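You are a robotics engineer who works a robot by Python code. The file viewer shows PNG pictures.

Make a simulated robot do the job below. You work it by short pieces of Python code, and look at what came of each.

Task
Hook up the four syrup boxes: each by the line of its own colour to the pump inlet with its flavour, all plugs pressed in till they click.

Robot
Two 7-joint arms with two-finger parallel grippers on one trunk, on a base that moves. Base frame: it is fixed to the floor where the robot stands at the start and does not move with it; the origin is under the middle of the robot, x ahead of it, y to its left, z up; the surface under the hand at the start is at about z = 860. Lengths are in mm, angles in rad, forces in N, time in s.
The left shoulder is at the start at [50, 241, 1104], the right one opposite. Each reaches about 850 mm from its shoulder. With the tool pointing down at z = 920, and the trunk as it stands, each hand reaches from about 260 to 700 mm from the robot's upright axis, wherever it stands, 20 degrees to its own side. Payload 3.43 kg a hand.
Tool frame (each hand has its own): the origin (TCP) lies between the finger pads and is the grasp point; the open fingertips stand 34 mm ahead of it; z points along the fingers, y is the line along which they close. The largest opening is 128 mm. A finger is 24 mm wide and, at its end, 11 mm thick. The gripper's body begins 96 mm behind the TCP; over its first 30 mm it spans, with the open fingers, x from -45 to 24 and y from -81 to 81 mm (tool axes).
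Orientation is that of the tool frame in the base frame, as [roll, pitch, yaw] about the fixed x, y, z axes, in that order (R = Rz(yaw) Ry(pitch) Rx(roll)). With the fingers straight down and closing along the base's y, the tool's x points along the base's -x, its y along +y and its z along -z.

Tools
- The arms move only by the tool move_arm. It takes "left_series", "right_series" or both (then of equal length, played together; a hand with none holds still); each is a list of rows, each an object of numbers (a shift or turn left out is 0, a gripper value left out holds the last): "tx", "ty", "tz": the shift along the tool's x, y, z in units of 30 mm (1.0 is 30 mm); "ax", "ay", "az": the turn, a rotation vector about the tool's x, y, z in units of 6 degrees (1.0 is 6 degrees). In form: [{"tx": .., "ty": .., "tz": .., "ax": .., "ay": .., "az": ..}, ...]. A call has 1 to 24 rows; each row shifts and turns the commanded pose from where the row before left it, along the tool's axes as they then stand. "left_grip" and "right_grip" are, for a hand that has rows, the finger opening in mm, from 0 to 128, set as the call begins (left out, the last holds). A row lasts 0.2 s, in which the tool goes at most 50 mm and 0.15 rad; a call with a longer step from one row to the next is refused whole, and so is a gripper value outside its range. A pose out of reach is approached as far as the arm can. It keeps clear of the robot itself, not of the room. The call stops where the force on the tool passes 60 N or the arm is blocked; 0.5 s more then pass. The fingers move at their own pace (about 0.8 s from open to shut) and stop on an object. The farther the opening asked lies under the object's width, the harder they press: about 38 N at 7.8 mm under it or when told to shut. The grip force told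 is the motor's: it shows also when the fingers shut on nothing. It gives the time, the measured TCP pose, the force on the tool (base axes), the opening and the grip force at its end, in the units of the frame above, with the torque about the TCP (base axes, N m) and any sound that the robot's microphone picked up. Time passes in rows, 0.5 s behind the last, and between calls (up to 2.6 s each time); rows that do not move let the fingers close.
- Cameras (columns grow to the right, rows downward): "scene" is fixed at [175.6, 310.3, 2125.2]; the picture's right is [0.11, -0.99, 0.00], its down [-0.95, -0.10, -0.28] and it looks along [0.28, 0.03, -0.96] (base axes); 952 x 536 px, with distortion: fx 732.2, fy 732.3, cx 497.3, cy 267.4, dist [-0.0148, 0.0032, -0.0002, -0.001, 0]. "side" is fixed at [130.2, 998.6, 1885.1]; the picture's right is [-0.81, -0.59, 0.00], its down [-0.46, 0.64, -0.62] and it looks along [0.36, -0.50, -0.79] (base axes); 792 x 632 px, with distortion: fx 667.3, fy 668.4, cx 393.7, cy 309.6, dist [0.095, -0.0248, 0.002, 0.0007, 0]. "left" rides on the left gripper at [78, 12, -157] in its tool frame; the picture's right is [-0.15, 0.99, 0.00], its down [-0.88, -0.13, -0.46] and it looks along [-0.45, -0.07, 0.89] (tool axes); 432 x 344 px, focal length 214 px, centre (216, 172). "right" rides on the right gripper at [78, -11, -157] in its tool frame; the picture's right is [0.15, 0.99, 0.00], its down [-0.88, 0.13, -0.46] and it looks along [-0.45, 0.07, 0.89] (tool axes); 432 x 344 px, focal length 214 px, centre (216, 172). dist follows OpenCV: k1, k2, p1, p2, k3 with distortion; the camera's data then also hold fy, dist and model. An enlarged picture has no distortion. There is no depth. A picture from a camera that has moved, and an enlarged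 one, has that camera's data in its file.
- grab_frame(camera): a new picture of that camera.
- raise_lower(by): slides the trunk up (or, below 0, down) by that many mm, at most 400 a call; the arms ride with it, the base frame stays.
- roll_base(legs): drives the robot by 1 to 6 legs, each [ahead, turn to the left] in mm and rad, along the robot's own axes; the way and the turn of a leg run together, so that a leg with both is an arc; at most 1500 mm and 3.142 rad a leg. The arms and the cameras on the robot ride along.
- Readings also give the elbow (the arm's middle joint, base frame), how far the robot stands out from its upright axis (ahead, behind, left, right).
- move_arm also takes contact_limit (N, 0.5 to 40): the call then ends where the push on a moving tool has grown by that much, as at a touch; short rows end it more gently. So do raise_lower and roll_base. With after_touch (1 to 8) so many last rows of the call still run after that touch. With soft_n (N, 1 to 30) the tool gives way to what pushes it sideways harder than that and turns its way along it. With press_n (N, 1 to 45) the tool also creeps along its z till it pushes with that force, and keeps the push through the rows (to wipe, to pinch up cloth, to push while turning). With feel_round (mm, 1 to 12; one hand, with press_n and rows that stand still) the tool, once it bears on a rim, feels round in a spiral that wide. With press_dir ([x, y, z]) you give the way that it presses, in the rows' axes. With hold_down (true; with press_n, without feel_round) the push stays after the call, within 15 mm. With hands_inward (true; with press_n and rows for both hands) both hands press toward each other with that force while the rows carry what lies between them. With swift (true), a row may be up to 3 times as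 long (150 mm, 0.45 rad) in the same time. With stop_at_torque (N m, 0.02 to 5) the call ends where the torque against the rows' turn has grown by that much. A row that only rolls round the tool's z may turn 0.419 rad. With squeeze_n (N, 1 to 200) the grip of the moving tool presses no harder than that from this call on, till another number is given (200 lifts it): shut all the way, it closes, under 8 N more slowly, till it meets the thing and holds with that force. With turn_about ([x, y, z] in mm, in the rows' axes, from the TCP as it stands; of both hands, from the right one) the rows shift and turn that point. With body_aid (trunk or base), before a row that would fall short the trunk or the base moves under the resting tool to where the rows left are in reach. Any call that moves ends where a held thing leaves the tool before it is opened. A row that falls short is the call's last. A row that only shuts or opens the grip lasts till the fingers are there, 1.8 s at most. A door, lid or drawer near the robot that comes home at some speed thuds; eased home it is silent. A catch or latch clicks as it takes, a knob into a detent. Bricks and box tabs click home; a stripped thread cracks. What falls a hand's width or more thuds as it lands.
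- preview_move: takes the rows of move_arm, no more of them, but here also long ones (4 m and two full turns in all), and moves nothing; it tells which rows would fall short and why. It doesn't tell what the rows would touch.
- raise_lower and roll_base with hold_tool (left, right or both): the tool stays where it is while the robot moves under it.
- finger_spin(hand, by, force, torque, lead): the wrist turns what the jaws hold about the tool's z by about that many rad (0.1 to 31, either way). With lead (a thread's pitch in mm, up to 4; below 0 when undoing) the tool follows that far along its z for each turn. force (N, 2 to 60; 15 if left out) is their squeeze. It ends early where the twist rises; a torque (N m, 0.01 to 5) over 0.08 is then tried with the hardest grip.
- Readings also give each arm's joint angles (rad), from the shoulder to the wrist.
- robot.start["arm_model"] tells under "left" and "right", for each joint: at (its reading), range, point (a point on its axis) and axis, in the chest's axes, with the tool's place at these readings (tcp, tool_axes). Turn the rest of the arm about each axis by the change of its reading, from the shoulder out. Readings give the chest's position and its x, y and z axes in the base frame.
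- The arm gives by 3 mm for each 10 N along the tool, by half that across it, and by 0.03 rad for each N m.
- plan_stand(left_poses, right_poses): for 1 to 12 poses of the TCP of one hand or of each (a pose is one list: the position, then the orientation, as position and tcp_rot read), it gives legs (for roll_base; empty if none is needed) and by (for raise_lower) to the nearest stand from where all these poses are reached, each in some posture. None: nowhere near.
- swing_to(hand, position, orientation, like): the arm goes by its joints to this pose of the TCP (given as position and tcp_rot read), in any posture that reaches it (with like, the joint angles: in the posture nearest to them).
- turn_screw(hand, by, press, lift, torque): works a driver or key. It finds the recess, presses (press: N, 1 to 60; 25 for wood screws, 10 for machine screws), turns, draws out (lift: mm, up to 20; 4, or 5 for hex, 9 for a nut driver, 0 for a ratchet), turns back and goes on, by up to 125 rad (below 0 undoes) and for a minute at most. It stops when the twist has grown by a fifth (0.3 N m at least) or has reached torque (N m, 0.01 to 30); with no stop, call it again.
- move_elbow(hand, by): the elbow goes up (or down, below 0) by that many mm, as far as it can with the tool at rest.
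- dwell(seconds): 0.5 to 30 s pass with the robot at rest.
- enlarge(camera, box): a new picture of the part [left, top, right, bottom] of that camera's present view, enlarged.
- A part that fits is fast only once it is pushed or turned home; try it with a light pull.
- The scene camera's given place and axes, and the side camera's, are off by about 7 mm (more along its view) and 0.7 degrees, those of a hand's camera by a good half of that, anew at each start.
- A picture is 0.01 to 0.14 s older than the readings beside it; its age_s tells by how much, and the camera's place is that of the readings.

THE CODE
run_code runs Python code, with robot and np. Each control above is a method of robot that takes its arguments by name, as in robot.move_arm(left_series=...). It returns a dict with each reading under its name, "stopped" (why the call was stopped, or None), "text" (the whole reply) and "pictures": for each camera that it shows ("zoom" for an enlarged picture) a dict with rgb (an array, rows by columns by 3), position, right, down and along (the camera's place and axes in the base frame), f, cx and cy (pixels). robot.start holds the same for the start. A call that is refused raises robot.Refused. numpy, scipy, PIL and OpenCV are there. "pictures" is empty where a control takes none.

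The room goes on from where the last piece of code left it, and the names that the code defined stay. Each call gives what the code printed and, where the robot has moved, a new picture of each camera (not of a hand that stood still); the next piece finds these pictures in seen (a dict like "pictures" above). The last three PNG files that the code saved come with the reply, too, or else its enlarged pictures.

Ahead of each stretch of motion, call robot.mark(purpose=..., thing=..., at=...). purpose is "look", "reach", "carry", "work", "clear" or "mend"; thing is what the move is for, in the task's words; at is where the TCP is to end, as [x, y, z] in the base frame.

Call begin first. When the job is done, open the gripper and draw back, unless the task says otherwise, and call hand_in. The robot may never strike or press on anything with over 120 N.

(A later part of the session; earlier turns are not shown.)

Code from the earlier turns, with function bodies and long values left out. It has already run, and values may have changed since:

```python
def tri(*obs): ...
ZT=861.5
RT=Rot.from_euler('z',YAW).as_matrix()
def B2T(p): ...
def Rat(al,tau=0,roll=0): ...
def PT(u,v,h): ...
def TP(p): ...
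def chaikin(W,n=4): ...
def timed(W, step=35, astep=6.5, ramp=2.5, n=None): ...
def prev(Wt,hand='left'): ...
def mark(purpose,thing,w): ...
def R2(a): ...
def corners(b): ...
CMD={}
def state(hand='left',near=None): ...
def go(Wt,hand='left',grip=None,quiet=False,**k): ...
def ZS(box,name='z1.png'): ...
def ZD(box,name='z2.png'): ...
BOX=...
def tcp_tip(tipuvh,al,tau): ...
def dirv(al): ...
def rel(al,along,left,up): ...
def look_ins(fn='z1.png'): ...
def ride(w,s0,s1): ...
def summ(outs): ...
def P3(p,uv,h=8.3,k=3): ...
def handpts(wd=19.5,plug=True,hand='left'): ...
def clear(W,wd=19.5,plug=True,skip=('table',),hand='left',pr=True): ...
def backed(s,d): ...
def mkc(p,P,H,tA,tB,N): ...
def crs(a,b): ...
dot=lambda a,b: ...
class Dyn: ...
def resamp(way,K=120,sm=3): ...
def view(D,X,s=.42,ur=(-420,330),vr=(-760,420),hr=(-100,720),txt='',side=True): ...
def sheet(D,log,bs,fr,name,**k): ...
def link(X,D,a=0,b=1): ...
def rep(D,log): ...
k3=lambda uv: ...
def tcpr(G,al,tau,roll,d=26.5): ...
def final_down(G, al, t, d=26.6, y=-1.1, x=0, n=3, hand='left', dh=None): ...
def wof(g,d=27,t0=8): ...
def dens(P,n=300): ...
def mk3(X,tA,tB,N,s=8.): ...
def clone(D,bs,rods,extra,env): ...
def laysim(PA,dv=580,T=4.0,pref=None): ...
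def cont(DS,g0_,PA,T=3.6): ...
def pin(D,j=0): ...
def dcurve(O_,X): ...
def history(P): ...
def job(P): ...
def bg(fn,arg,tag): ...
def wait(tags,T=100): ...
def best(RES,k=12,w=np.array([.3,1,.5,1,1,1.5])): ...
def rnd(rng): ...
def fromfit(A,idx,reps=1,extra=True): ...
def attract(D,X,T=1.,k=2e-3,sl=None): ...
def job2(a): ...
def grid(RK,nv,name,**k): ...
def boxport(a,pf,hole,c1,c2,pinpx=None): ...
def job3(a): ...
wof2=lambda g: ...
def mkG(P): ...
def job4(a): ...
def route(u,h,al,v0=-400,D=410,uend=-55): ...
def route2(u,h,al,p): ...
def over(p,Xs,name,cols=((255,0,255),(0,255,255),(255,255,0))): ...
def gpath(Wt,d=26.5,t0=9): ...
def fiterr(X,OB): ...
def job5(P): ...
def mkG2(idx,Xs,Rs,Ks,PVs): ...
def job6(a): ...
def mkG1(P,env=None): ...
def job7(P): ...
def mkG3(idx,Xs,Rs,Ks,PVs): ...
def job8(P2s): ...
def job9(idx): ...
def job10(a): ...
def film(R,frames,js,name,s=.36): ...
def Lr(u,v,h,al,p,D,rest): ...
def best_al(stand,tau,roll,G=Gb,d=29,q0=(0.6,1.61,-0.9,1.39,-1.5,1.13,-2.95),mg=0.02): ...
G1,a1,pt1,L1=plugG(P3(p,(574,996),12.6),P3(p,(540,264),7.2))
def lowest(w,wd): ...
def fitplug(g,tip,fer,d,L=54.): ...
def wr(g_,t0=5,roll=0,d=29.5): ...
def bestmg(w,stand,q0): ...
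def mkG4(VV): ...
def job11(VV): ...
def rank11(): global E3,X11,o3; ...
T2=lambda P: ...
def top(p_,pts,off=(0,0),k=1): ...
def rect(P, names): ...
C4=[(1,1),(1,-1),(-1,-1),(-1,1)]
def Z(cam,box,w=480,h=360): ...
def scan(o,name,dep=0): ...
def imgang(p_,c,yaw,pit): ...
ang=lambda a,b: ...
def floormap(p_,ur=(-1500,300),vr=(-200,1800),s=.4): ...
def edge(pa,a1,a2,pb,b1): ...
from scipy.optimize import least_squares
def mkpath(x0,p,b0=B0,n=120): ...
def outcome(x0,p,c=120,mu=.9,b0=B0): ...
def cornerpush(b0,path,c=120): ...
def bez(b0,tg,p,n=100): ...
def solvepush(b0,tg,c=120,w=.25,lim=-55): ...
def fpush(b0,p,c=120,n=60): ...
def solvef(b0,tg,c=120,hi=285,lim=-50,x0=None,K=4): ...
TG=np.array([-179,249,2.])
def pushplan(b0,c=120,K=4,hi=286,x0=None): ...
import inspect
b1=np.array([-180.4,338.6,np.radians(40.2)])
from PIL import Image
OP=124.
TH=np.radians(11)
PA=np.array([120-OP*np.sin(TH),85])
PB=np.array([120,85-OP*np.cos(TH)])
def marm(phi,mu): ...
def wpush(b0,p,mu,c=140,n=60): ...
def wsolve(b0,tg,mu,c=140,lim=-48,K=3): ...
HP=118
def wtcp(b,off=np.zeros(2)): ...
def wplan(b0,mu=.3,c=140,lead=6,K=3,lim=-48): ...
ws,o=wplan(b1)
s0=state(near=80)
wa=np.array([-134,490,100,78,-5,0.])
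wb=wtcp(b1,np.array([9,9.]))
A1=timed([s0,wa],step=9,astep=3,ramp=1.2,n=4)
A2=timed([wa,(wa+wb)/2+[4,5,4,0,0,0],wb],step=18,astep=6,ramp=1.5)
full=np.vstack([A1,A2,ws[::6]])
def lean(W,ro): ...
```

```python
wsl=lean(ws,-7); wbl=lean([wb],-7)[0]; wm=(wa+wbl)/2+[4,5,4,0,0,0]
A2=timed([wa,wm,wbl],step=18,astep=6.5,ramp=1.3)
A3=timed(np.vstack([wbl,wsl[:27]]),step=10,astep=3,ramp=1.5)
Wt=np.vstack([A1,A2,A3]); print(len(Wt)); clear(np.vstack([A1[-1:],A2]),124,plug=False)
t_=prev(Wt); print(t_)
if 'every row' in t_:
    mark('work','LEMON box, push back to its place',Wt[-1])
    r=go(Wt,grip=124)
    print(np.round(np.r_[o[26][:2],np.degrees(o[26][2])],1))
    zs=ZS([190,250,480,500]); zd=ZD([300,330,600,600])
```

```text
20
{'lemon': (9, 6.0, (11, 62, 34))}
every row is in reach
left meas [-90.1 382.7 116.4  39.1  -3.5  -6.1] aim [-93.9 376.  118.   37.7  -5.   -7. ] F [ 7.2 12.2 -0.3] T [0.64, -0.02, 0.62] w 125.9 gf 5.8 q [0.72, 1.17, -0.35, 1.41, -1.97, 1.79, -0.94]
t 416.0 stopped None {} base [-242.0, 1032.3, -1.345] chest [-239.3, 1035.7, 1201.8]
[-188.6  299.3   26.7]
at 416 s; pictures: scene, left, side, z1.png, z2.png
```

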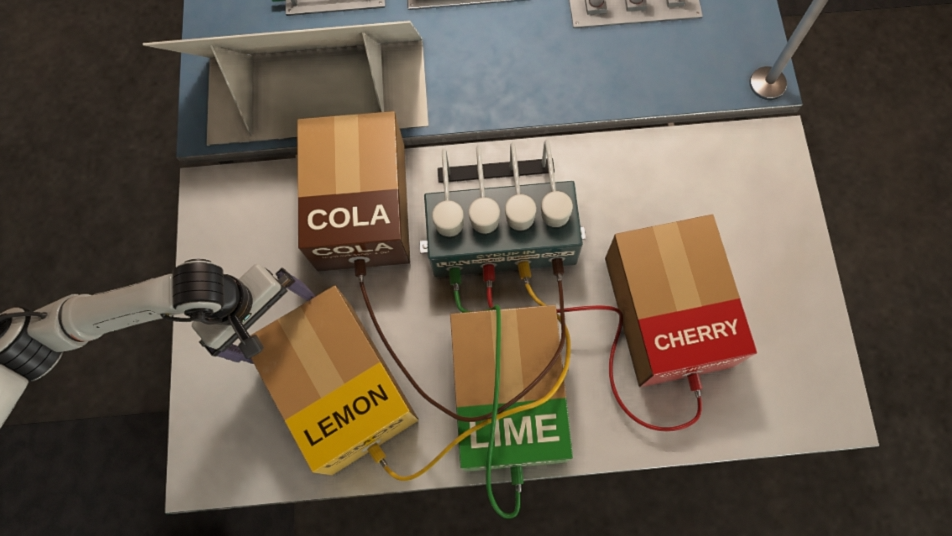

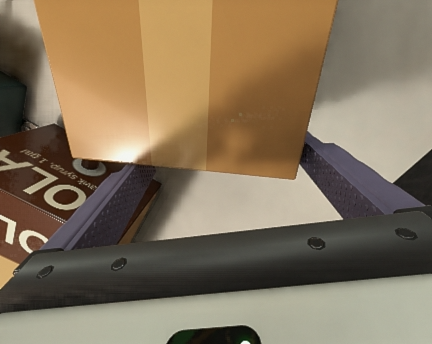

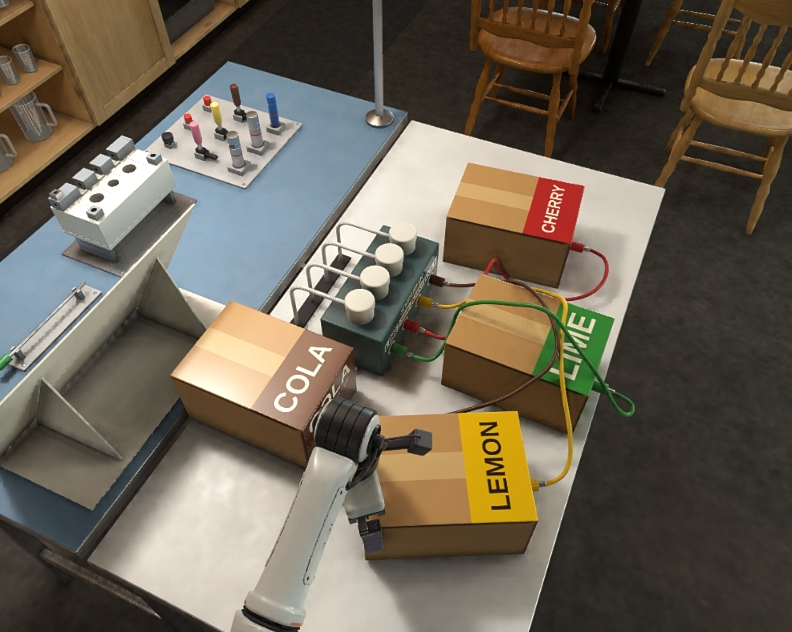

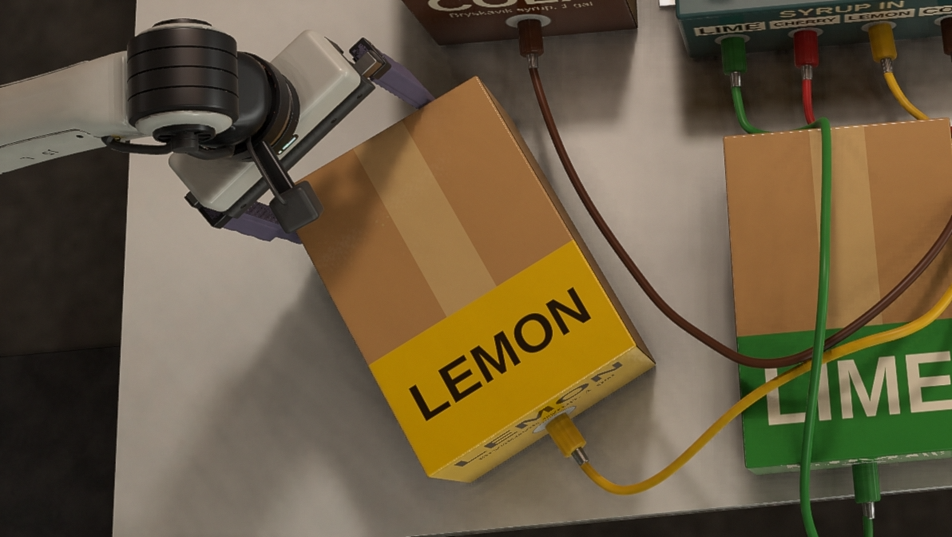

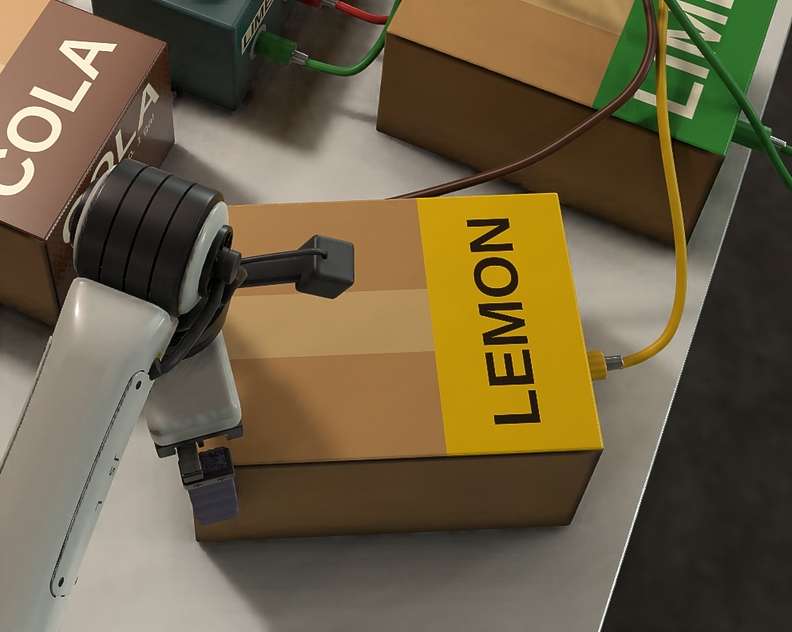

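```python
m_,e_=rect(top(zs,[(477,76),(635,346),(429,477)]),C4[1:]); print(m_,e_)
b2=np.array([m_[0],m_[1],np.radians(m_[2])]); print({k:np.round(v) for k,v in corners(b2).items()})
print('model hand',np.round(lean([wtcp(b2)],-7)[0],1))
ws2,o2=wplan(b2,K=2); print(np.round(lean(ws2,-7)[::10],1)); print(np.round([corners(b)['BR'] for b in o2[::10]]).tolist())
print(np.round(wsl[26::6],1))
```

```text
[-185.3  299.    27.3] 1.6
{'BL': array([-118.,  430.]), 'BR': array([-40., 279.]), 'FR': array([-253.,  168.]), 'FL': array([-331.,  319.])}
model hand [-91.  382.6 118.   38.3  -5.   -7. ]
plan [ 52. 230. 288.] end [-180.  248.] 7.5
[[-92.4 376.8 118.   38.3  -5.   -7. ]
 [-88.7 362.6 118.   35.1  -5.   -7. ]
 [-84.2 347.9 118.   31.7  -5.   -7. ]
 [-78.9 332.9 118.   28.2  -5.   -7. ]
 [-73.  317.9 118.   24.8  -5.   -7. ]
 [-66.8 303.2 118.   21.5  -5.   -7. ]
 [-60.1 289.2 118.   18.5  -5.   -7. ]]
[[-40.0, 279.0], [-43.0, 262.0], [-45.0, 245.0], [-47.0, 227.0], [-49.0, 211.0], [-50.0, 194.0], [-50.0, 179.0]]
[[-93.9 376.  118.   37.7  -5.   -7. ]
 [-88.9 360.6 118.   34.2  -5.   -7. ]
 [-83.2 344.8 118.   30.5  -5.   -7. ]
 [-77.1 328.8 118.   26.8  -5.   -7. ]
 [-70.7 313.  118.   23.2  -5.   -7. ]
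 [-64.  297.6 118.   19.8  -5.   -7. ]]
at 416 s; pictures: none, as the robot has not moved
```

```python
w2l=lean(ws2,-7)
Wt=timed(np.vstack([state(near=40),w2l[3:39]]),step=9,astep=3,ramp=2); t_=prev(Wt); print(len(Wt),t_)
if 'every row' in t_:
    mark('work','LEMON box, push back to its place',Wt[-1])
    r=go(Wt)
    print(np.round(np.r_[o2[38][:2],np.degrees(o2[38][2])],1))
    zs=ZS([190,250,480,500]); z3=ZS([300,245,440,335])
```

```text
9 every row is in reach
left meas [-74.1 329.3 116.4  26.5  -4.1  -5.5] aim [-74.3 320.8 118.   25.5  -5.   -7. ] F [ 2.8 17.8  1. ] T [0.63, 0.0, 0.34] w 126.6 gf 7.7 q [1.03, 0.99, -0.5, 1.03, -2.1, 1.79, -1.34]
t 418.2 stopped None {} base [-242.0, 1032.4, -1.345] chest [-241.0, 1037.0, 1201.8]
[-185.9  266.1   14.5]
at 418 s; pictures: scene, left, side, z1.png
```

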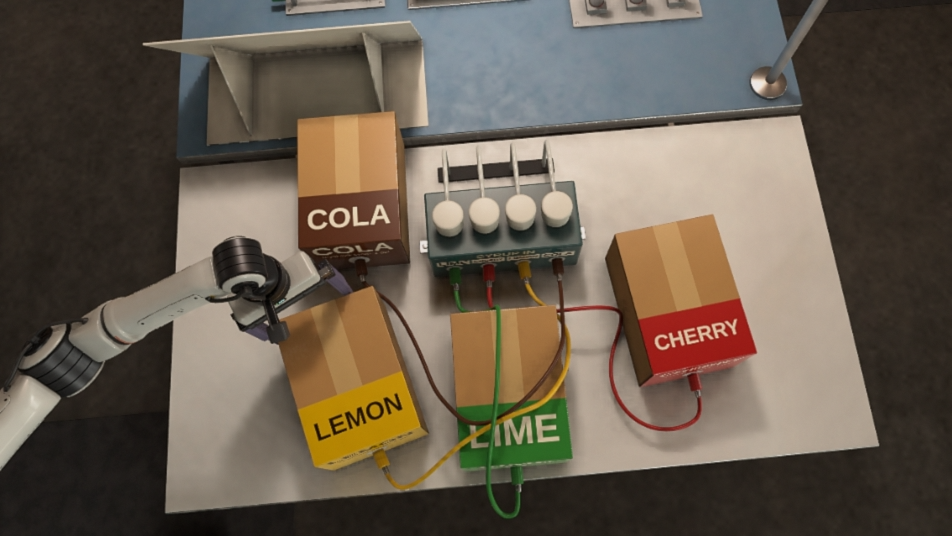

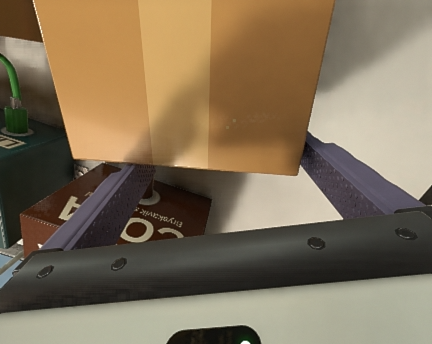

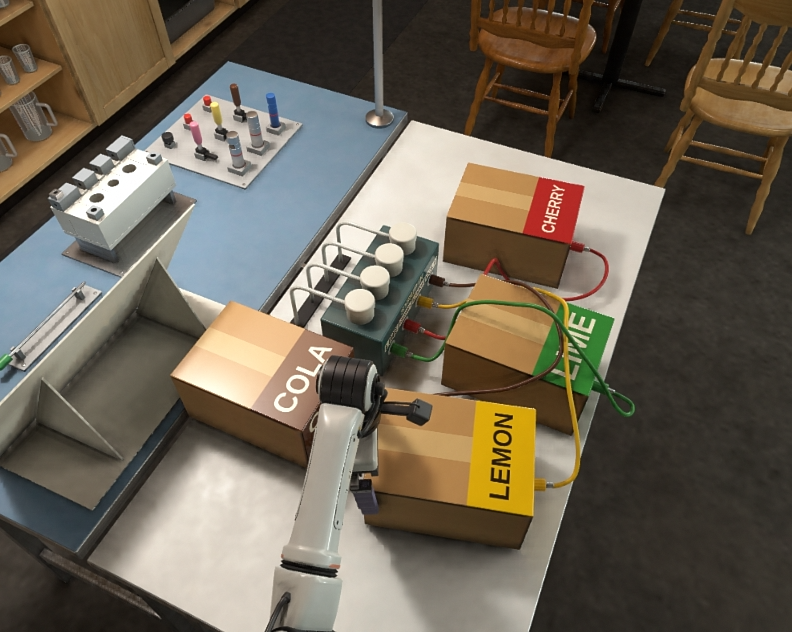

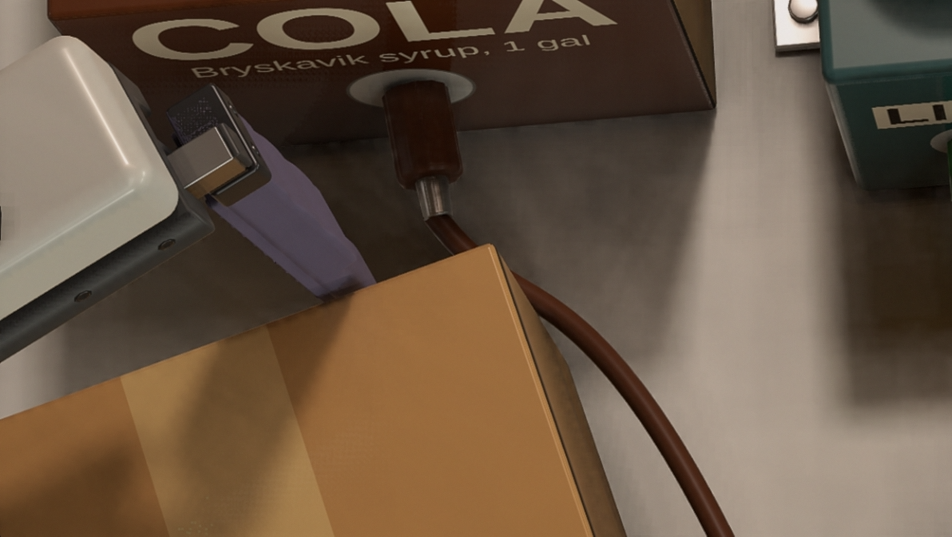

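```python
zs=ZS([250,265,470,490])
```

```text
at 418 s; pictures: z1.png
```

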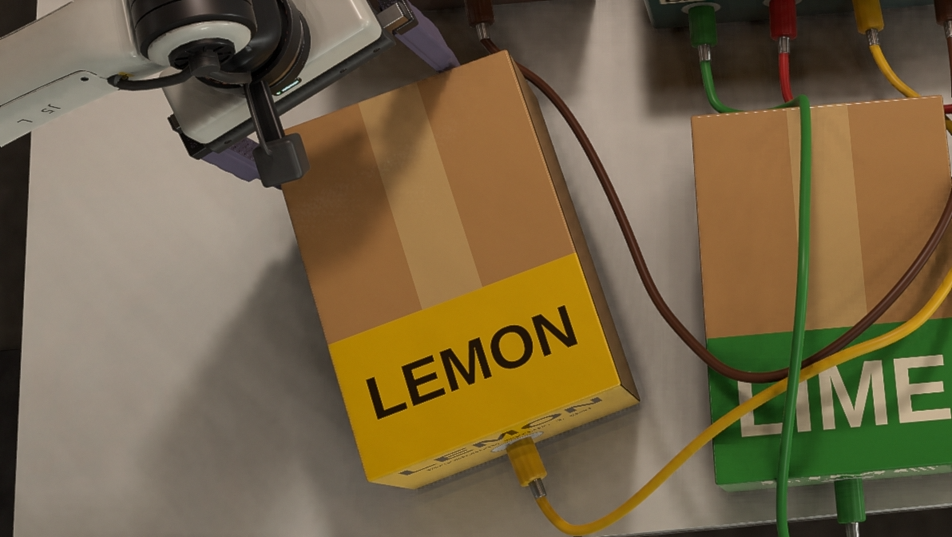

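```python
m_,e_=rect(top(zs,[(508,50),(621,384),(367,481)]),C4[1:]); print(m_,e_)
b3=np.array([m_[0],m_[1],np.radians(m_[2])]); print({k:np.round(v) for k,v in corners(b3).items()})
print('model hand',np.round(lean([wtcp(b3)],-7)[0],1))
for ph in (270,280,288):
  for L in (12,16,20):
    o_=wpush(b3,[L,ph,ph],.3); e=o_[-1]; print(ph,L,np.round(e[:2],1),round(np.degrees(e[2]),1),'dist',round(np.linalg.norm(e[:2]-[-135.5,243]),1),np.round(corners(e)['BR']))
```

```text
[-184.1  266.7   15.5] 1.5
{'BL': array([-91., 381.]), 'BR': array([-46., 217.]), 'FR': array([-277.,  153.]), 'FL': array([-322.,  317.])}
model hand [-74.7 329.3 118.   26.5  -5.   -7. ]
270 12 [-181.4  255. ] 10.9 dist 47.4 [-47. 194.]
270 16 [-180.6  251.1] 9.3 dist 45.9 [-48. 187.]
270 20 [-180.   247.1] 7.8 dist 44.7 [-50. 179.]
280 12 [-179.3  255.7] 11.1 dist 45.6 [-45. 195.]
280 16 [-177.9  251.9] 9.7 dist 43.4 [-45. 188.]
280 20 [-176.6  248.2] 8.2 dist 41.5 [-46. 181.]
288 12 [-177.8  256.5] 11.5 dist 44.4 [-43. 197.]
288 16 [-175.9  253. ] 10.1 dist 41.6 [-43. 190.]
288 20 [-174.   249.4] 8.8 dist 39.1 [-42. 184.]
at 418 s; pictures: none, as the robot has not moved
```

```python
o3=wpush(b3,[16.5,273,273],.3); w3=lean([wtcp(b,8*dirv(266)[:2]) for b in o3],-7)
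Wt=timed(np.vstack([state(near=30),w3[6:]]),step=8,astep=3,ramp=1.5); t_=prev(Wt); print(len(Wt),t_,np.round(Wt[-1],1))
if 'every row' in t_:
    mark('work','LEMON box, push back to its place',Wt[-1])
    r=go(Wt)
    print(np.round(np.r_[o3[-1][:2],np.degrees(o3[-1][2])],1))
    zs=ZS([250,265,470,490])
```

```text
6 every row is in reach [-63.4 293.1 118.   20.2  -5.   -7. ]
left meas [-64.1 300.9 116.2  20.2  -4.7  -5.1] aim [-63.4 293.1 118.   20.2  -5.   -7. ] F [-1.6 16.6  2.4] T [0.72, 0.2, -0.1] w 126.5 gf 9.1 q [1.21, 0.88, -0.58, 0.74, -2.18, 1.75, -1.57]
t 419.6 stopped None {} base [-242.0, 1032.4, -1.345] chest [-241.5, 1036.8, 1201.9]
[-179.7  250.8    9.2]
at 420 s; pictures: scene, left, side, z1.png
```

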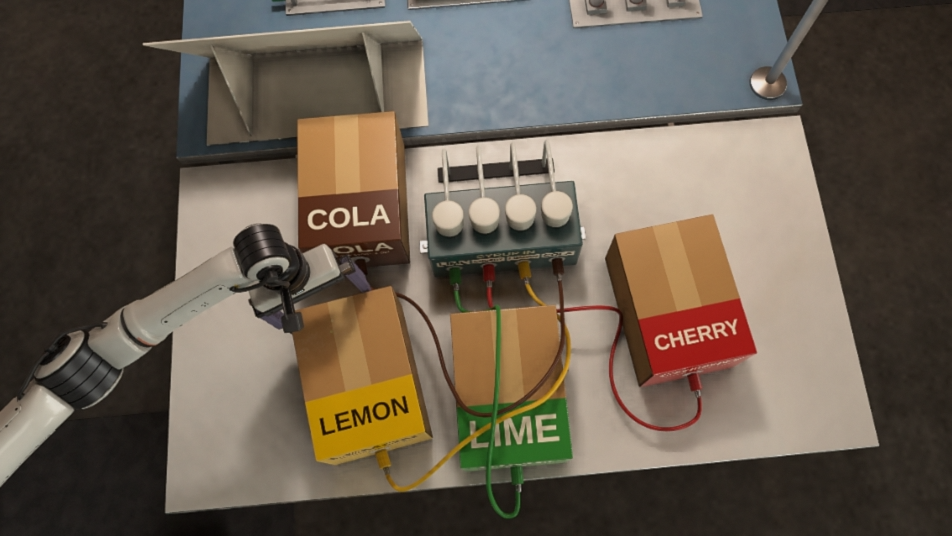

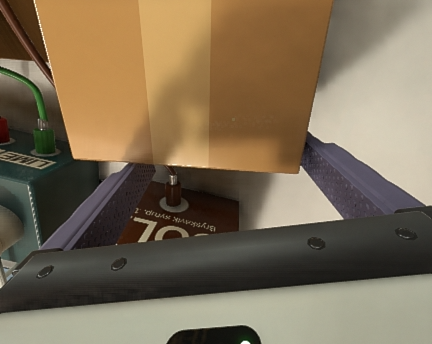

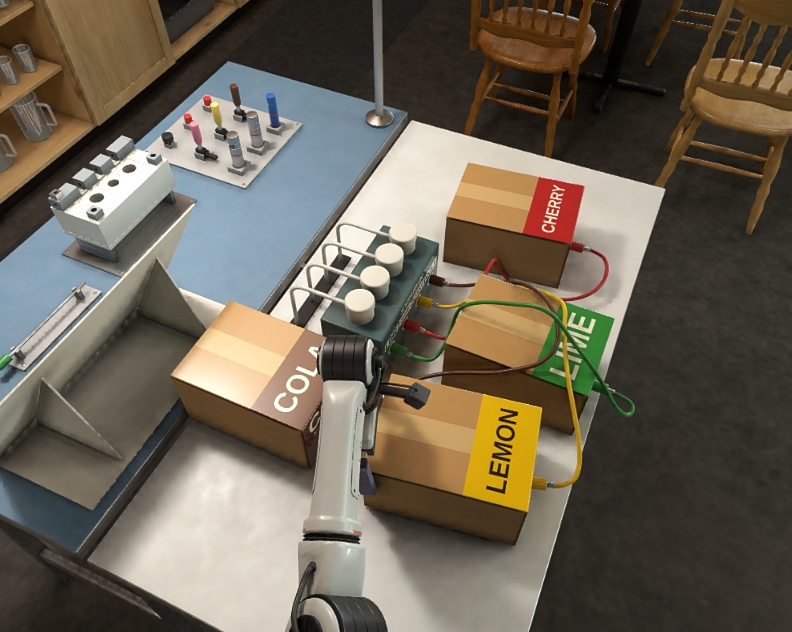

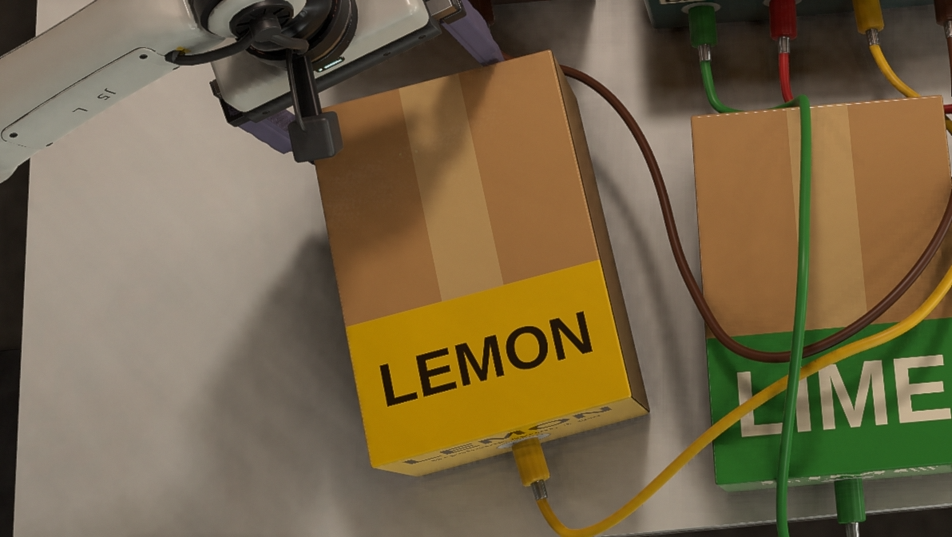

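```python
m_,e_=rect(top(zs,[(551,50),(631,396),(372,466)]),C4[1:]); print(m_,e_,np.linalg.norm(m_[:2]-[-135.5,243]))
s0p=robot.start['pictures']['scene']; nowp=robot.grab_frame(camera='scene')['pictures']['scene']
import cv2
def crop(p,b,k=3): return cv2.resize(p['rgb'][b[1]:b[3],b[0]:b[2]],None,fx=k,fy=k,interpolation=cv2.INTER_CUBIC)
Image.fromarray(crop(s0p,[280,100,600,500])).save('a0.png'); Image.fromarray(crop(nowp,[280,100,600,500])).save('a1.png')
zl=robot.enlarge(camera='left',box=[130,150,220,225]); Image.fromarray(zl['pictures']['zoom']['rgb']).save('a2.png')
```

```text
[-181.2  250.7    9.8] 1.5 46.344147419064676
at 420 s; pictures: a0.png, a1.png, a2.png
```

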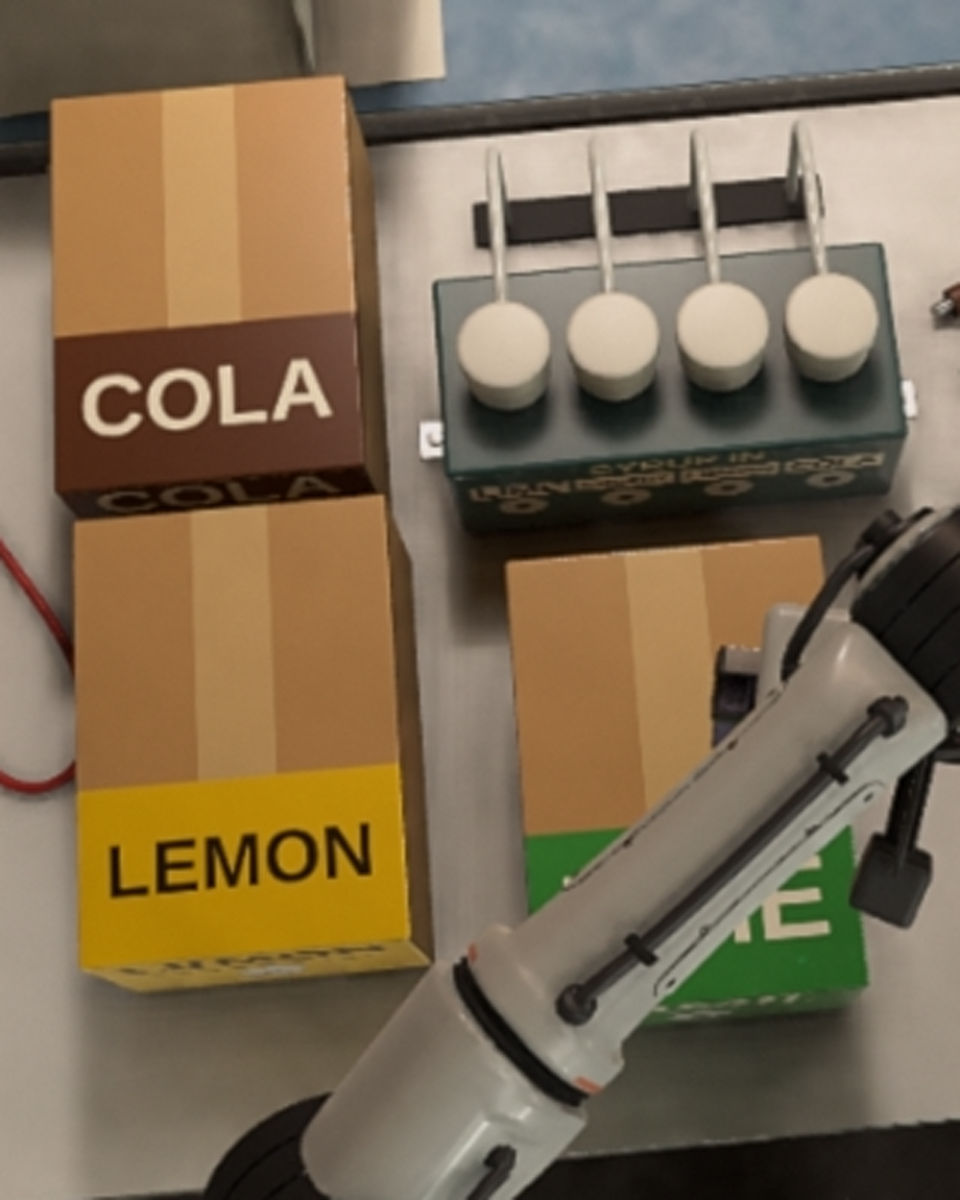

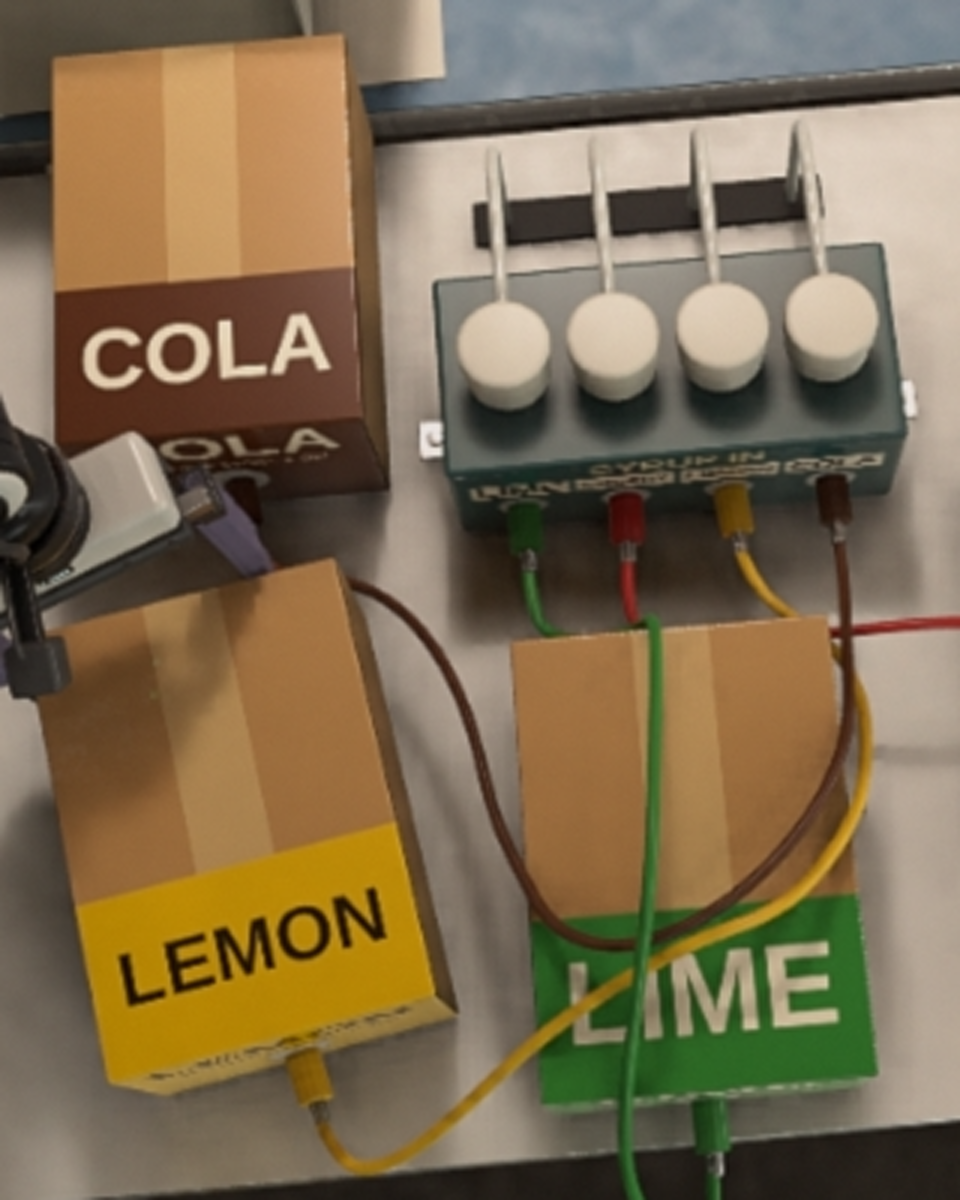

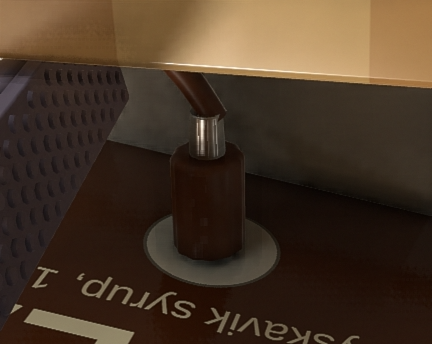

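```python
O=(280,100)
L0=rect(top(s0p,[(384,497),(411,940),(81,967)],O,3),C4[1:]); L1=rect(top(nowp,[(334,560),(436,996),(108,1082)],O,3),C4[1:])
print(L0,L1,np.linalg.norm(L0[0][:2]-L1[0][:2]), rect(top(s0p,[(74,522),(384,497),(411,940),(81,967)],O,3),C4))
print('lime',top(nowp,[(512,643),(827,617),(878,1073)],O,3)-top(s0p,[(507,563),(818,537),(868,985)],O,3))
print('cola',top(nowp,[(53,59),(343,35)],O,3)-top(s0p,[(52,100),(344,75)],O,3))
```

```text
Traceback (most recent call last):
  File "code306", line 2, in <module>
    L0=rect(top(s0p,[(384,497),(411,940),(81,967)],O,3),C4[1:]); L1=rect(top(nowp,[(334,560),(436,996),(108,1082)],O,3),C4[1:])
            ~~~^^^^^^^^^^^^^^^^^^^^^^^^^^^^^^^^^^^^^^^^
  File "code259", line 1, in top
    def top(p_,pts,off=(0,0),k=1): return np.array([TP(onz(p_,((x+.5)/k-.5+off[0],(y+.5)/k-.5+off[1]),ZT+128))[:2] for x,y in pts])
                                                    ~~^^^^^^^^^^^^^^^^^^^^^^^^^^^^^^^^^^^^^^^^^^^^^^^^^^^^^^^^
  File "code12", line 10, in TP
    def TP(p): q=B2T(p); q[...,2]-=ZT; return q
                 ~~~^^^
  File "code9", line 6, in B2T
    def B2T(p): return (np.array(p,float)-O)@RT
                        ~~~~~~~~~~~~~~~~~^~
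ValueError: operands could not be broadcast together with shapes (3,) (2,)
at 420 s; pictures: none, as the robot has not moved
```

```python
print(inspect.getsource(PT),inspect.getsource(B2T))
O=np.array(CMD['left'][0])-RT@np.array([Wt[-1][0],Wt[-1][1],Wt[-1][2]+ZT]); print(O)
O=np.round(O,3); print(state(near=20), np.round(TP([335.1,794.8,943.8]),1))
of_=(280,100)
La=rect(top(s0p,[(384,497),(411,940),(81,967)],of_,3),C4[1:]); Lb=rect(top(nowp,[(334,560),(436,996),(108,1082)],of_,3),C4[1:])
print(La,Lb,np.linalg.norm(La[0][:2]-Lb[0][:2]), rect(top(s0p,[(74,522),(384,497),(411,940),(81,967)],of_,3),C4))
print('lime',top(nowp,[(512,643),(827,617),(878,1073)],of_,3)-top(s0p,[(507,563),(818,537),(868,985)],of_,3))
print('cola',top(nowp,[(53,59),(343,35)],of_,3)-top(s0p,[(52,100),(344,75)],of_,3))
```

```text
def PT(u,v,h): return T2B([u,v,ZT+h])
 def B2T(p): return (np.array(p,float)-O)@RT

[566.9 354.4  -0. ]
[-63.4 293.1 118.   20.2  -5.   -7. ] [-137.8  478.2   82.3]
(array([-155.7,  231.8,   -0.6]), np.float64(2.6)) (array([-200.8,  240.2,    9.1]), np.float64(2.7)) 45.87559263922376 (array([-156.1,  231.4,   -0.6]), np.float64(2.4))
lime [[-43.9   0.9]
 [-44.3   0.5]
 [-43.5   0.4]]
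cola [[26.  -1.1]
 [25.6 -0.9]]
at 420 s; pictures: none, as the robot has not moved
```

```python
BOX['lemon']=(-181.2,250.7,9.8,120,85,-1.5,128)
s_=state(near=20)
way=np.array([s_,[-58,313,123,20.2,-5,-7],[-58,326,190,21,-4,-6],[-120,420,262,40,-2,-3],[-210,540,285,62,0,0]])
P1=timed(way[:2],step=10,astep=3,ramp=1.0,n=2)
P2=timed(chaikin(way[1:]) if True else way[1:],step=36,astep=6,ramp=2.5)
Wt=np.vstack([P1,P2]); print(len(Wt)); print(np.round(Wt).astype(int).tolist())
clear(Wt[1:],124,plug=False)
t_=prev(Wt); print(t_)
if 'every row' in t_:
    mark('clear','LEMON box',Wt[-1]); r=go(Wt)
    za=ZS([300,235,440,325]); zb=ZS([425,245,590,325]); zc=ZD([305,385,395,450])
```

```text
15
[[-61, 303, 121, 20, -5, -7], [-58, 313, 123, 20, -5, -7], [-58, 314, 129, 20, -5, -7], [-58, 318, 149, 21, -5, -7], [-62, 329, 179, 22, -4, -6], [-72, 347, 203, 25, -4, -5], [-86, 369, 223, 30, -3, -5], [-102, 393, 240, 34, -3, -4], [-119, 417, 253, 39, -2, -3], [-137, 442, 263, 44, -2, -2], [-156, 468, 270, 49, -1, -2], [-175, 494, 276, 53, -1, -1], [-195, 519, 281, 58, 0, -1], [-206, 535, 284, 61, 0, 0], [-210, 540, 285, 62, 0, 0]]
{'lemon': (9, 0.0, (11, 62, 34))}
left hand would fall short: row 13, 14, 15 (row 13: joint 1, 6 at its end (1 is at the shoulder); short by 4.0 mm and 0.0 rad; another posture of the arm reaches the last pose; with body_aid the robot looks for a place from which the rows are in reach)
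at 420 s; pictures: scene, side
```

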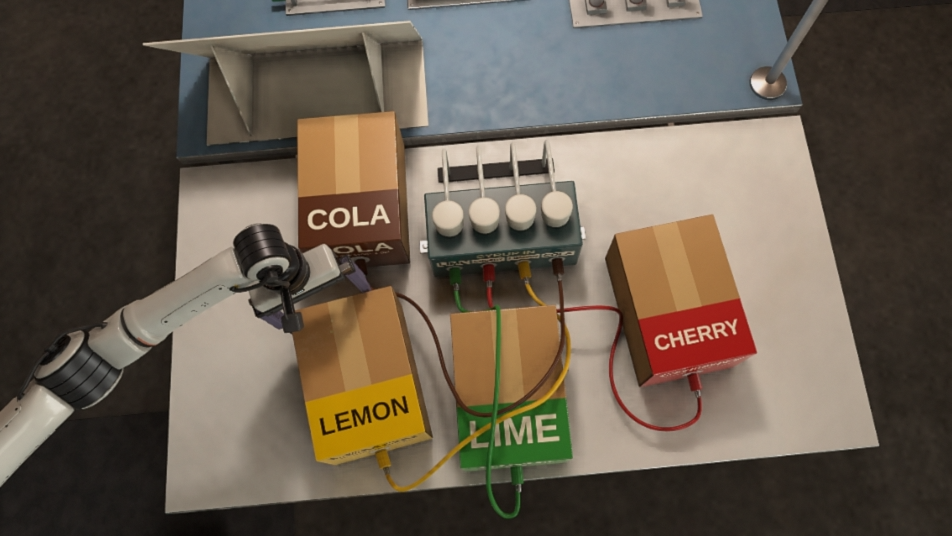

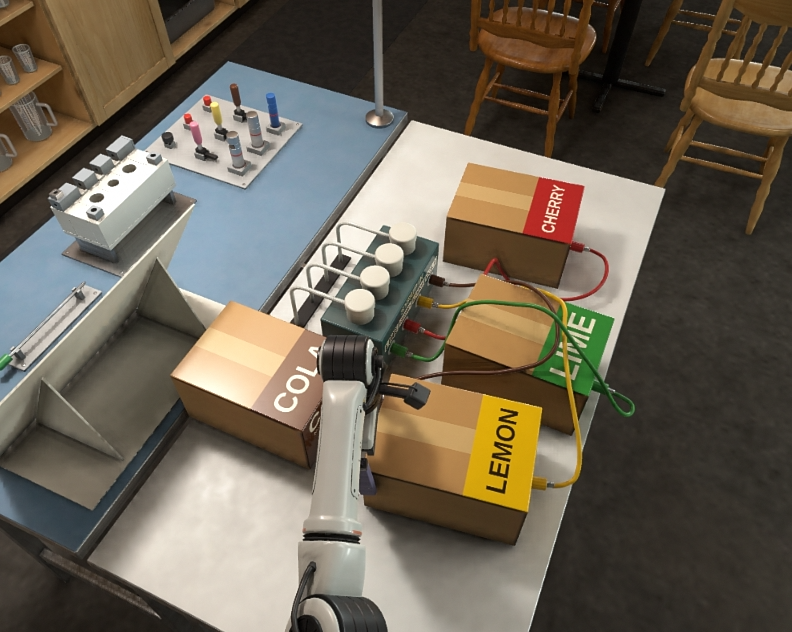

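```python
way=np.array([s_,[-58,313,123,20.2,-5,-7],[-58,326,188,21,-4,-6],[-95,430,235,38,-3,-6],[-140,550,240,58,-3,-6]])
P2=timed(chaikin(way[1:]),step=36,astep=6,ramp=2.5)
Wt=np.vstack([P1,P2]); print(len(Wt))
clear(Wt[1:],124,plug=False)
t_=prev(Wt); print(t_)
if 'every row' in t_:
    mark('clear','LEMON box',Wt[-1]); r=go(Wt)
    za=ZS([300,235,440,325]); zb=ZS([425,245,590,325]); zc=ZD([305,385,395,450])
```

```text
14
{'lemon': (9, 0.0, (11, 62, 34))}
every row is in reach
left meas [-141.6  549.2  239.6   58.1   -3.2   -6. ] aim [-140.  550.  240.   58.   -3.   -6.] F [ 0.5 -0.7 -0.8] T [0.02, -0.01, 0.0] w 124.5 gf 0.0 q [0.91, 1.96, -0.64, 2.02, -1.3, 1.64, -0.39]
t 422.8 stopped None {} base [-242.0, 1032.4, -1.345] chest [-240.9, 1035.9, 1200.4]
at 423 s; pictures: scene, left, side, z1.png, z2.png
```

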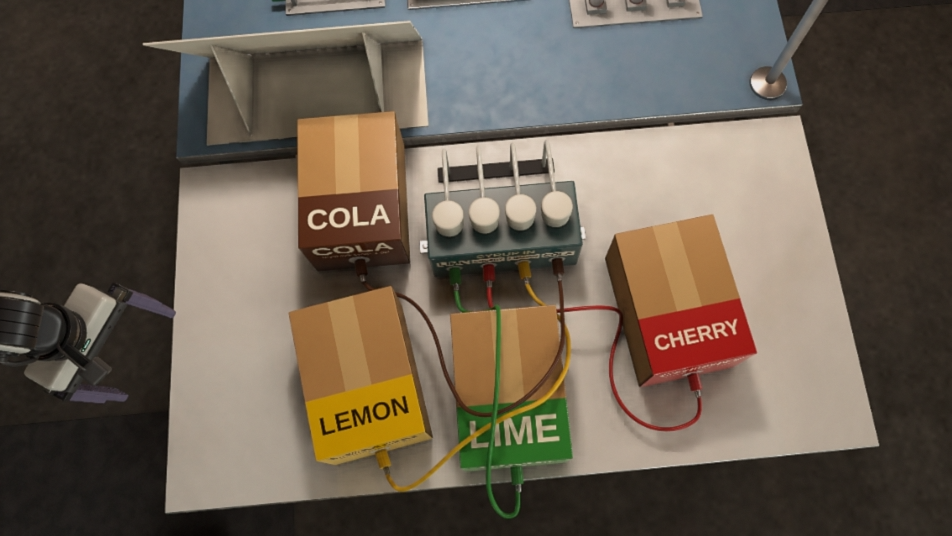

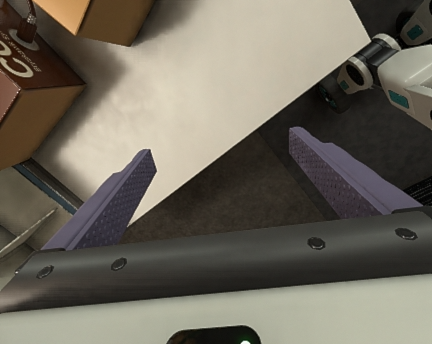

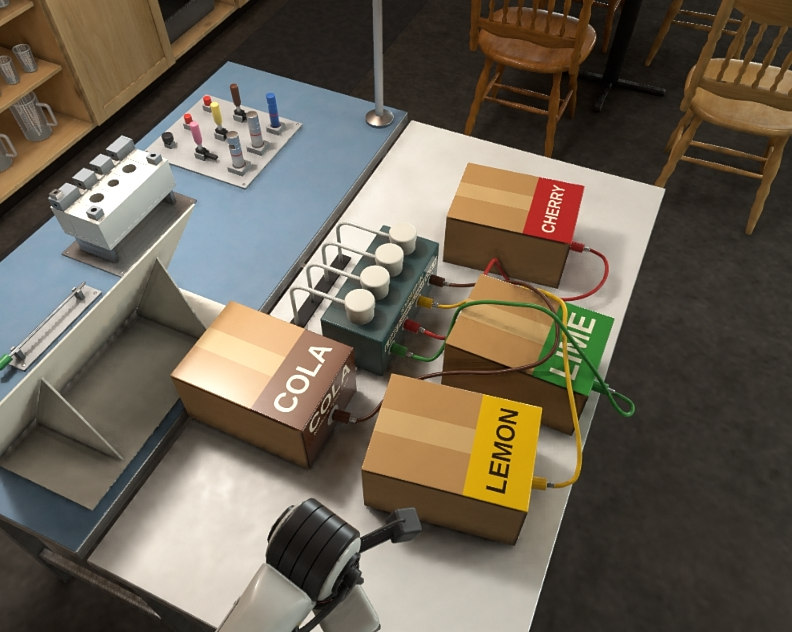

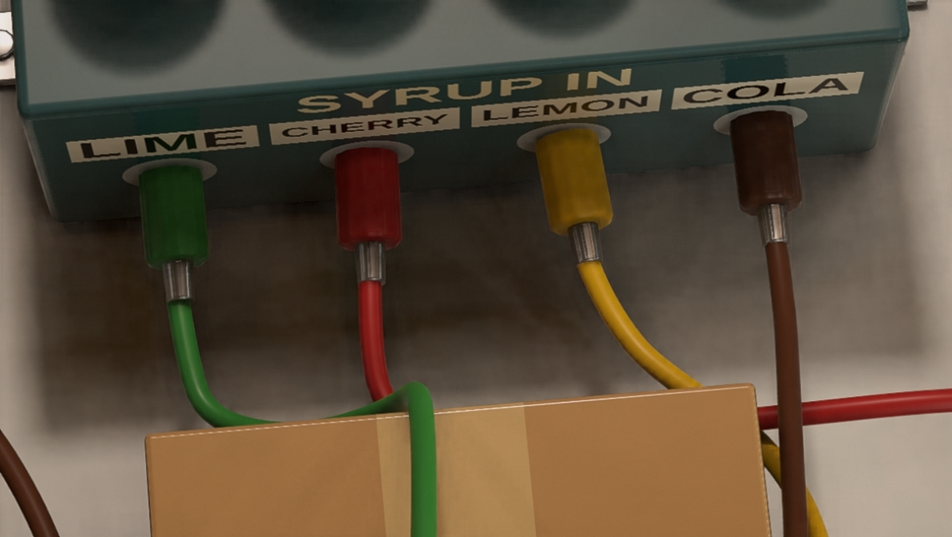

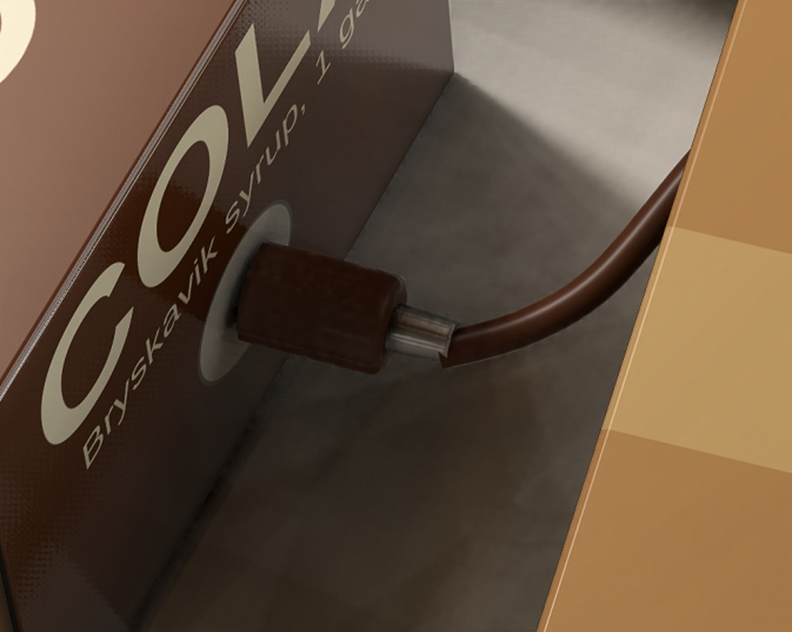

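```python
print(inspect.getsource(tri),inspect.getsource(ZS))
zp=[ZS([320,245,410,305]),ZS([345,435,435,495]),ZS([475,450,565,510]),ZS([650,360,740,420])]
ims=[p_['rgb'] for p_ in zp]
Image.fromarray(ims[0]).save('c0.png')
sm=[cv2.resize(i,(634,357),interpolation=cv2.INTER_AREA) for i in ims]
Image.fromarray(np.vstack([np.hstack(sm[:2]),np.hstack(sm[2:])])).save('c1.png')
zq=[ZD([505,455,585,515]),ZD([570,360,650,420]),ZD([545,220,625,280]),ZD([380,265,480,365])]
sm=[cv2.resize(p_['rgb'],(528,421),interpolation=cv2.INTER_AREA) for p_ in zq]
Image.fromarray(np.vstack([np.hstack(sm[:2]),np.hstack(sm[2:])])).save('c2.png')
```

```text
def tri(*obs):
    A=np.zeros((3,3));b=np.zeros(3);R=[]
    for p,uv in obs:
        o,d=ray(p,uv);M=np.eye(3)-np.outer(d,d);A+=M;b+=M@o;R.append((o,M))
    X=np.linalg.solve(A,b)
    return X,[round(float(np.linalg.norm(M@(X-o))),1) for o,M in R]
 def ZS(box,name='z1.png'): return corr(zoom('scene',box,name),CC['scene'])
at 423 s; pictures: c1.png, z2.png, c2.png
```

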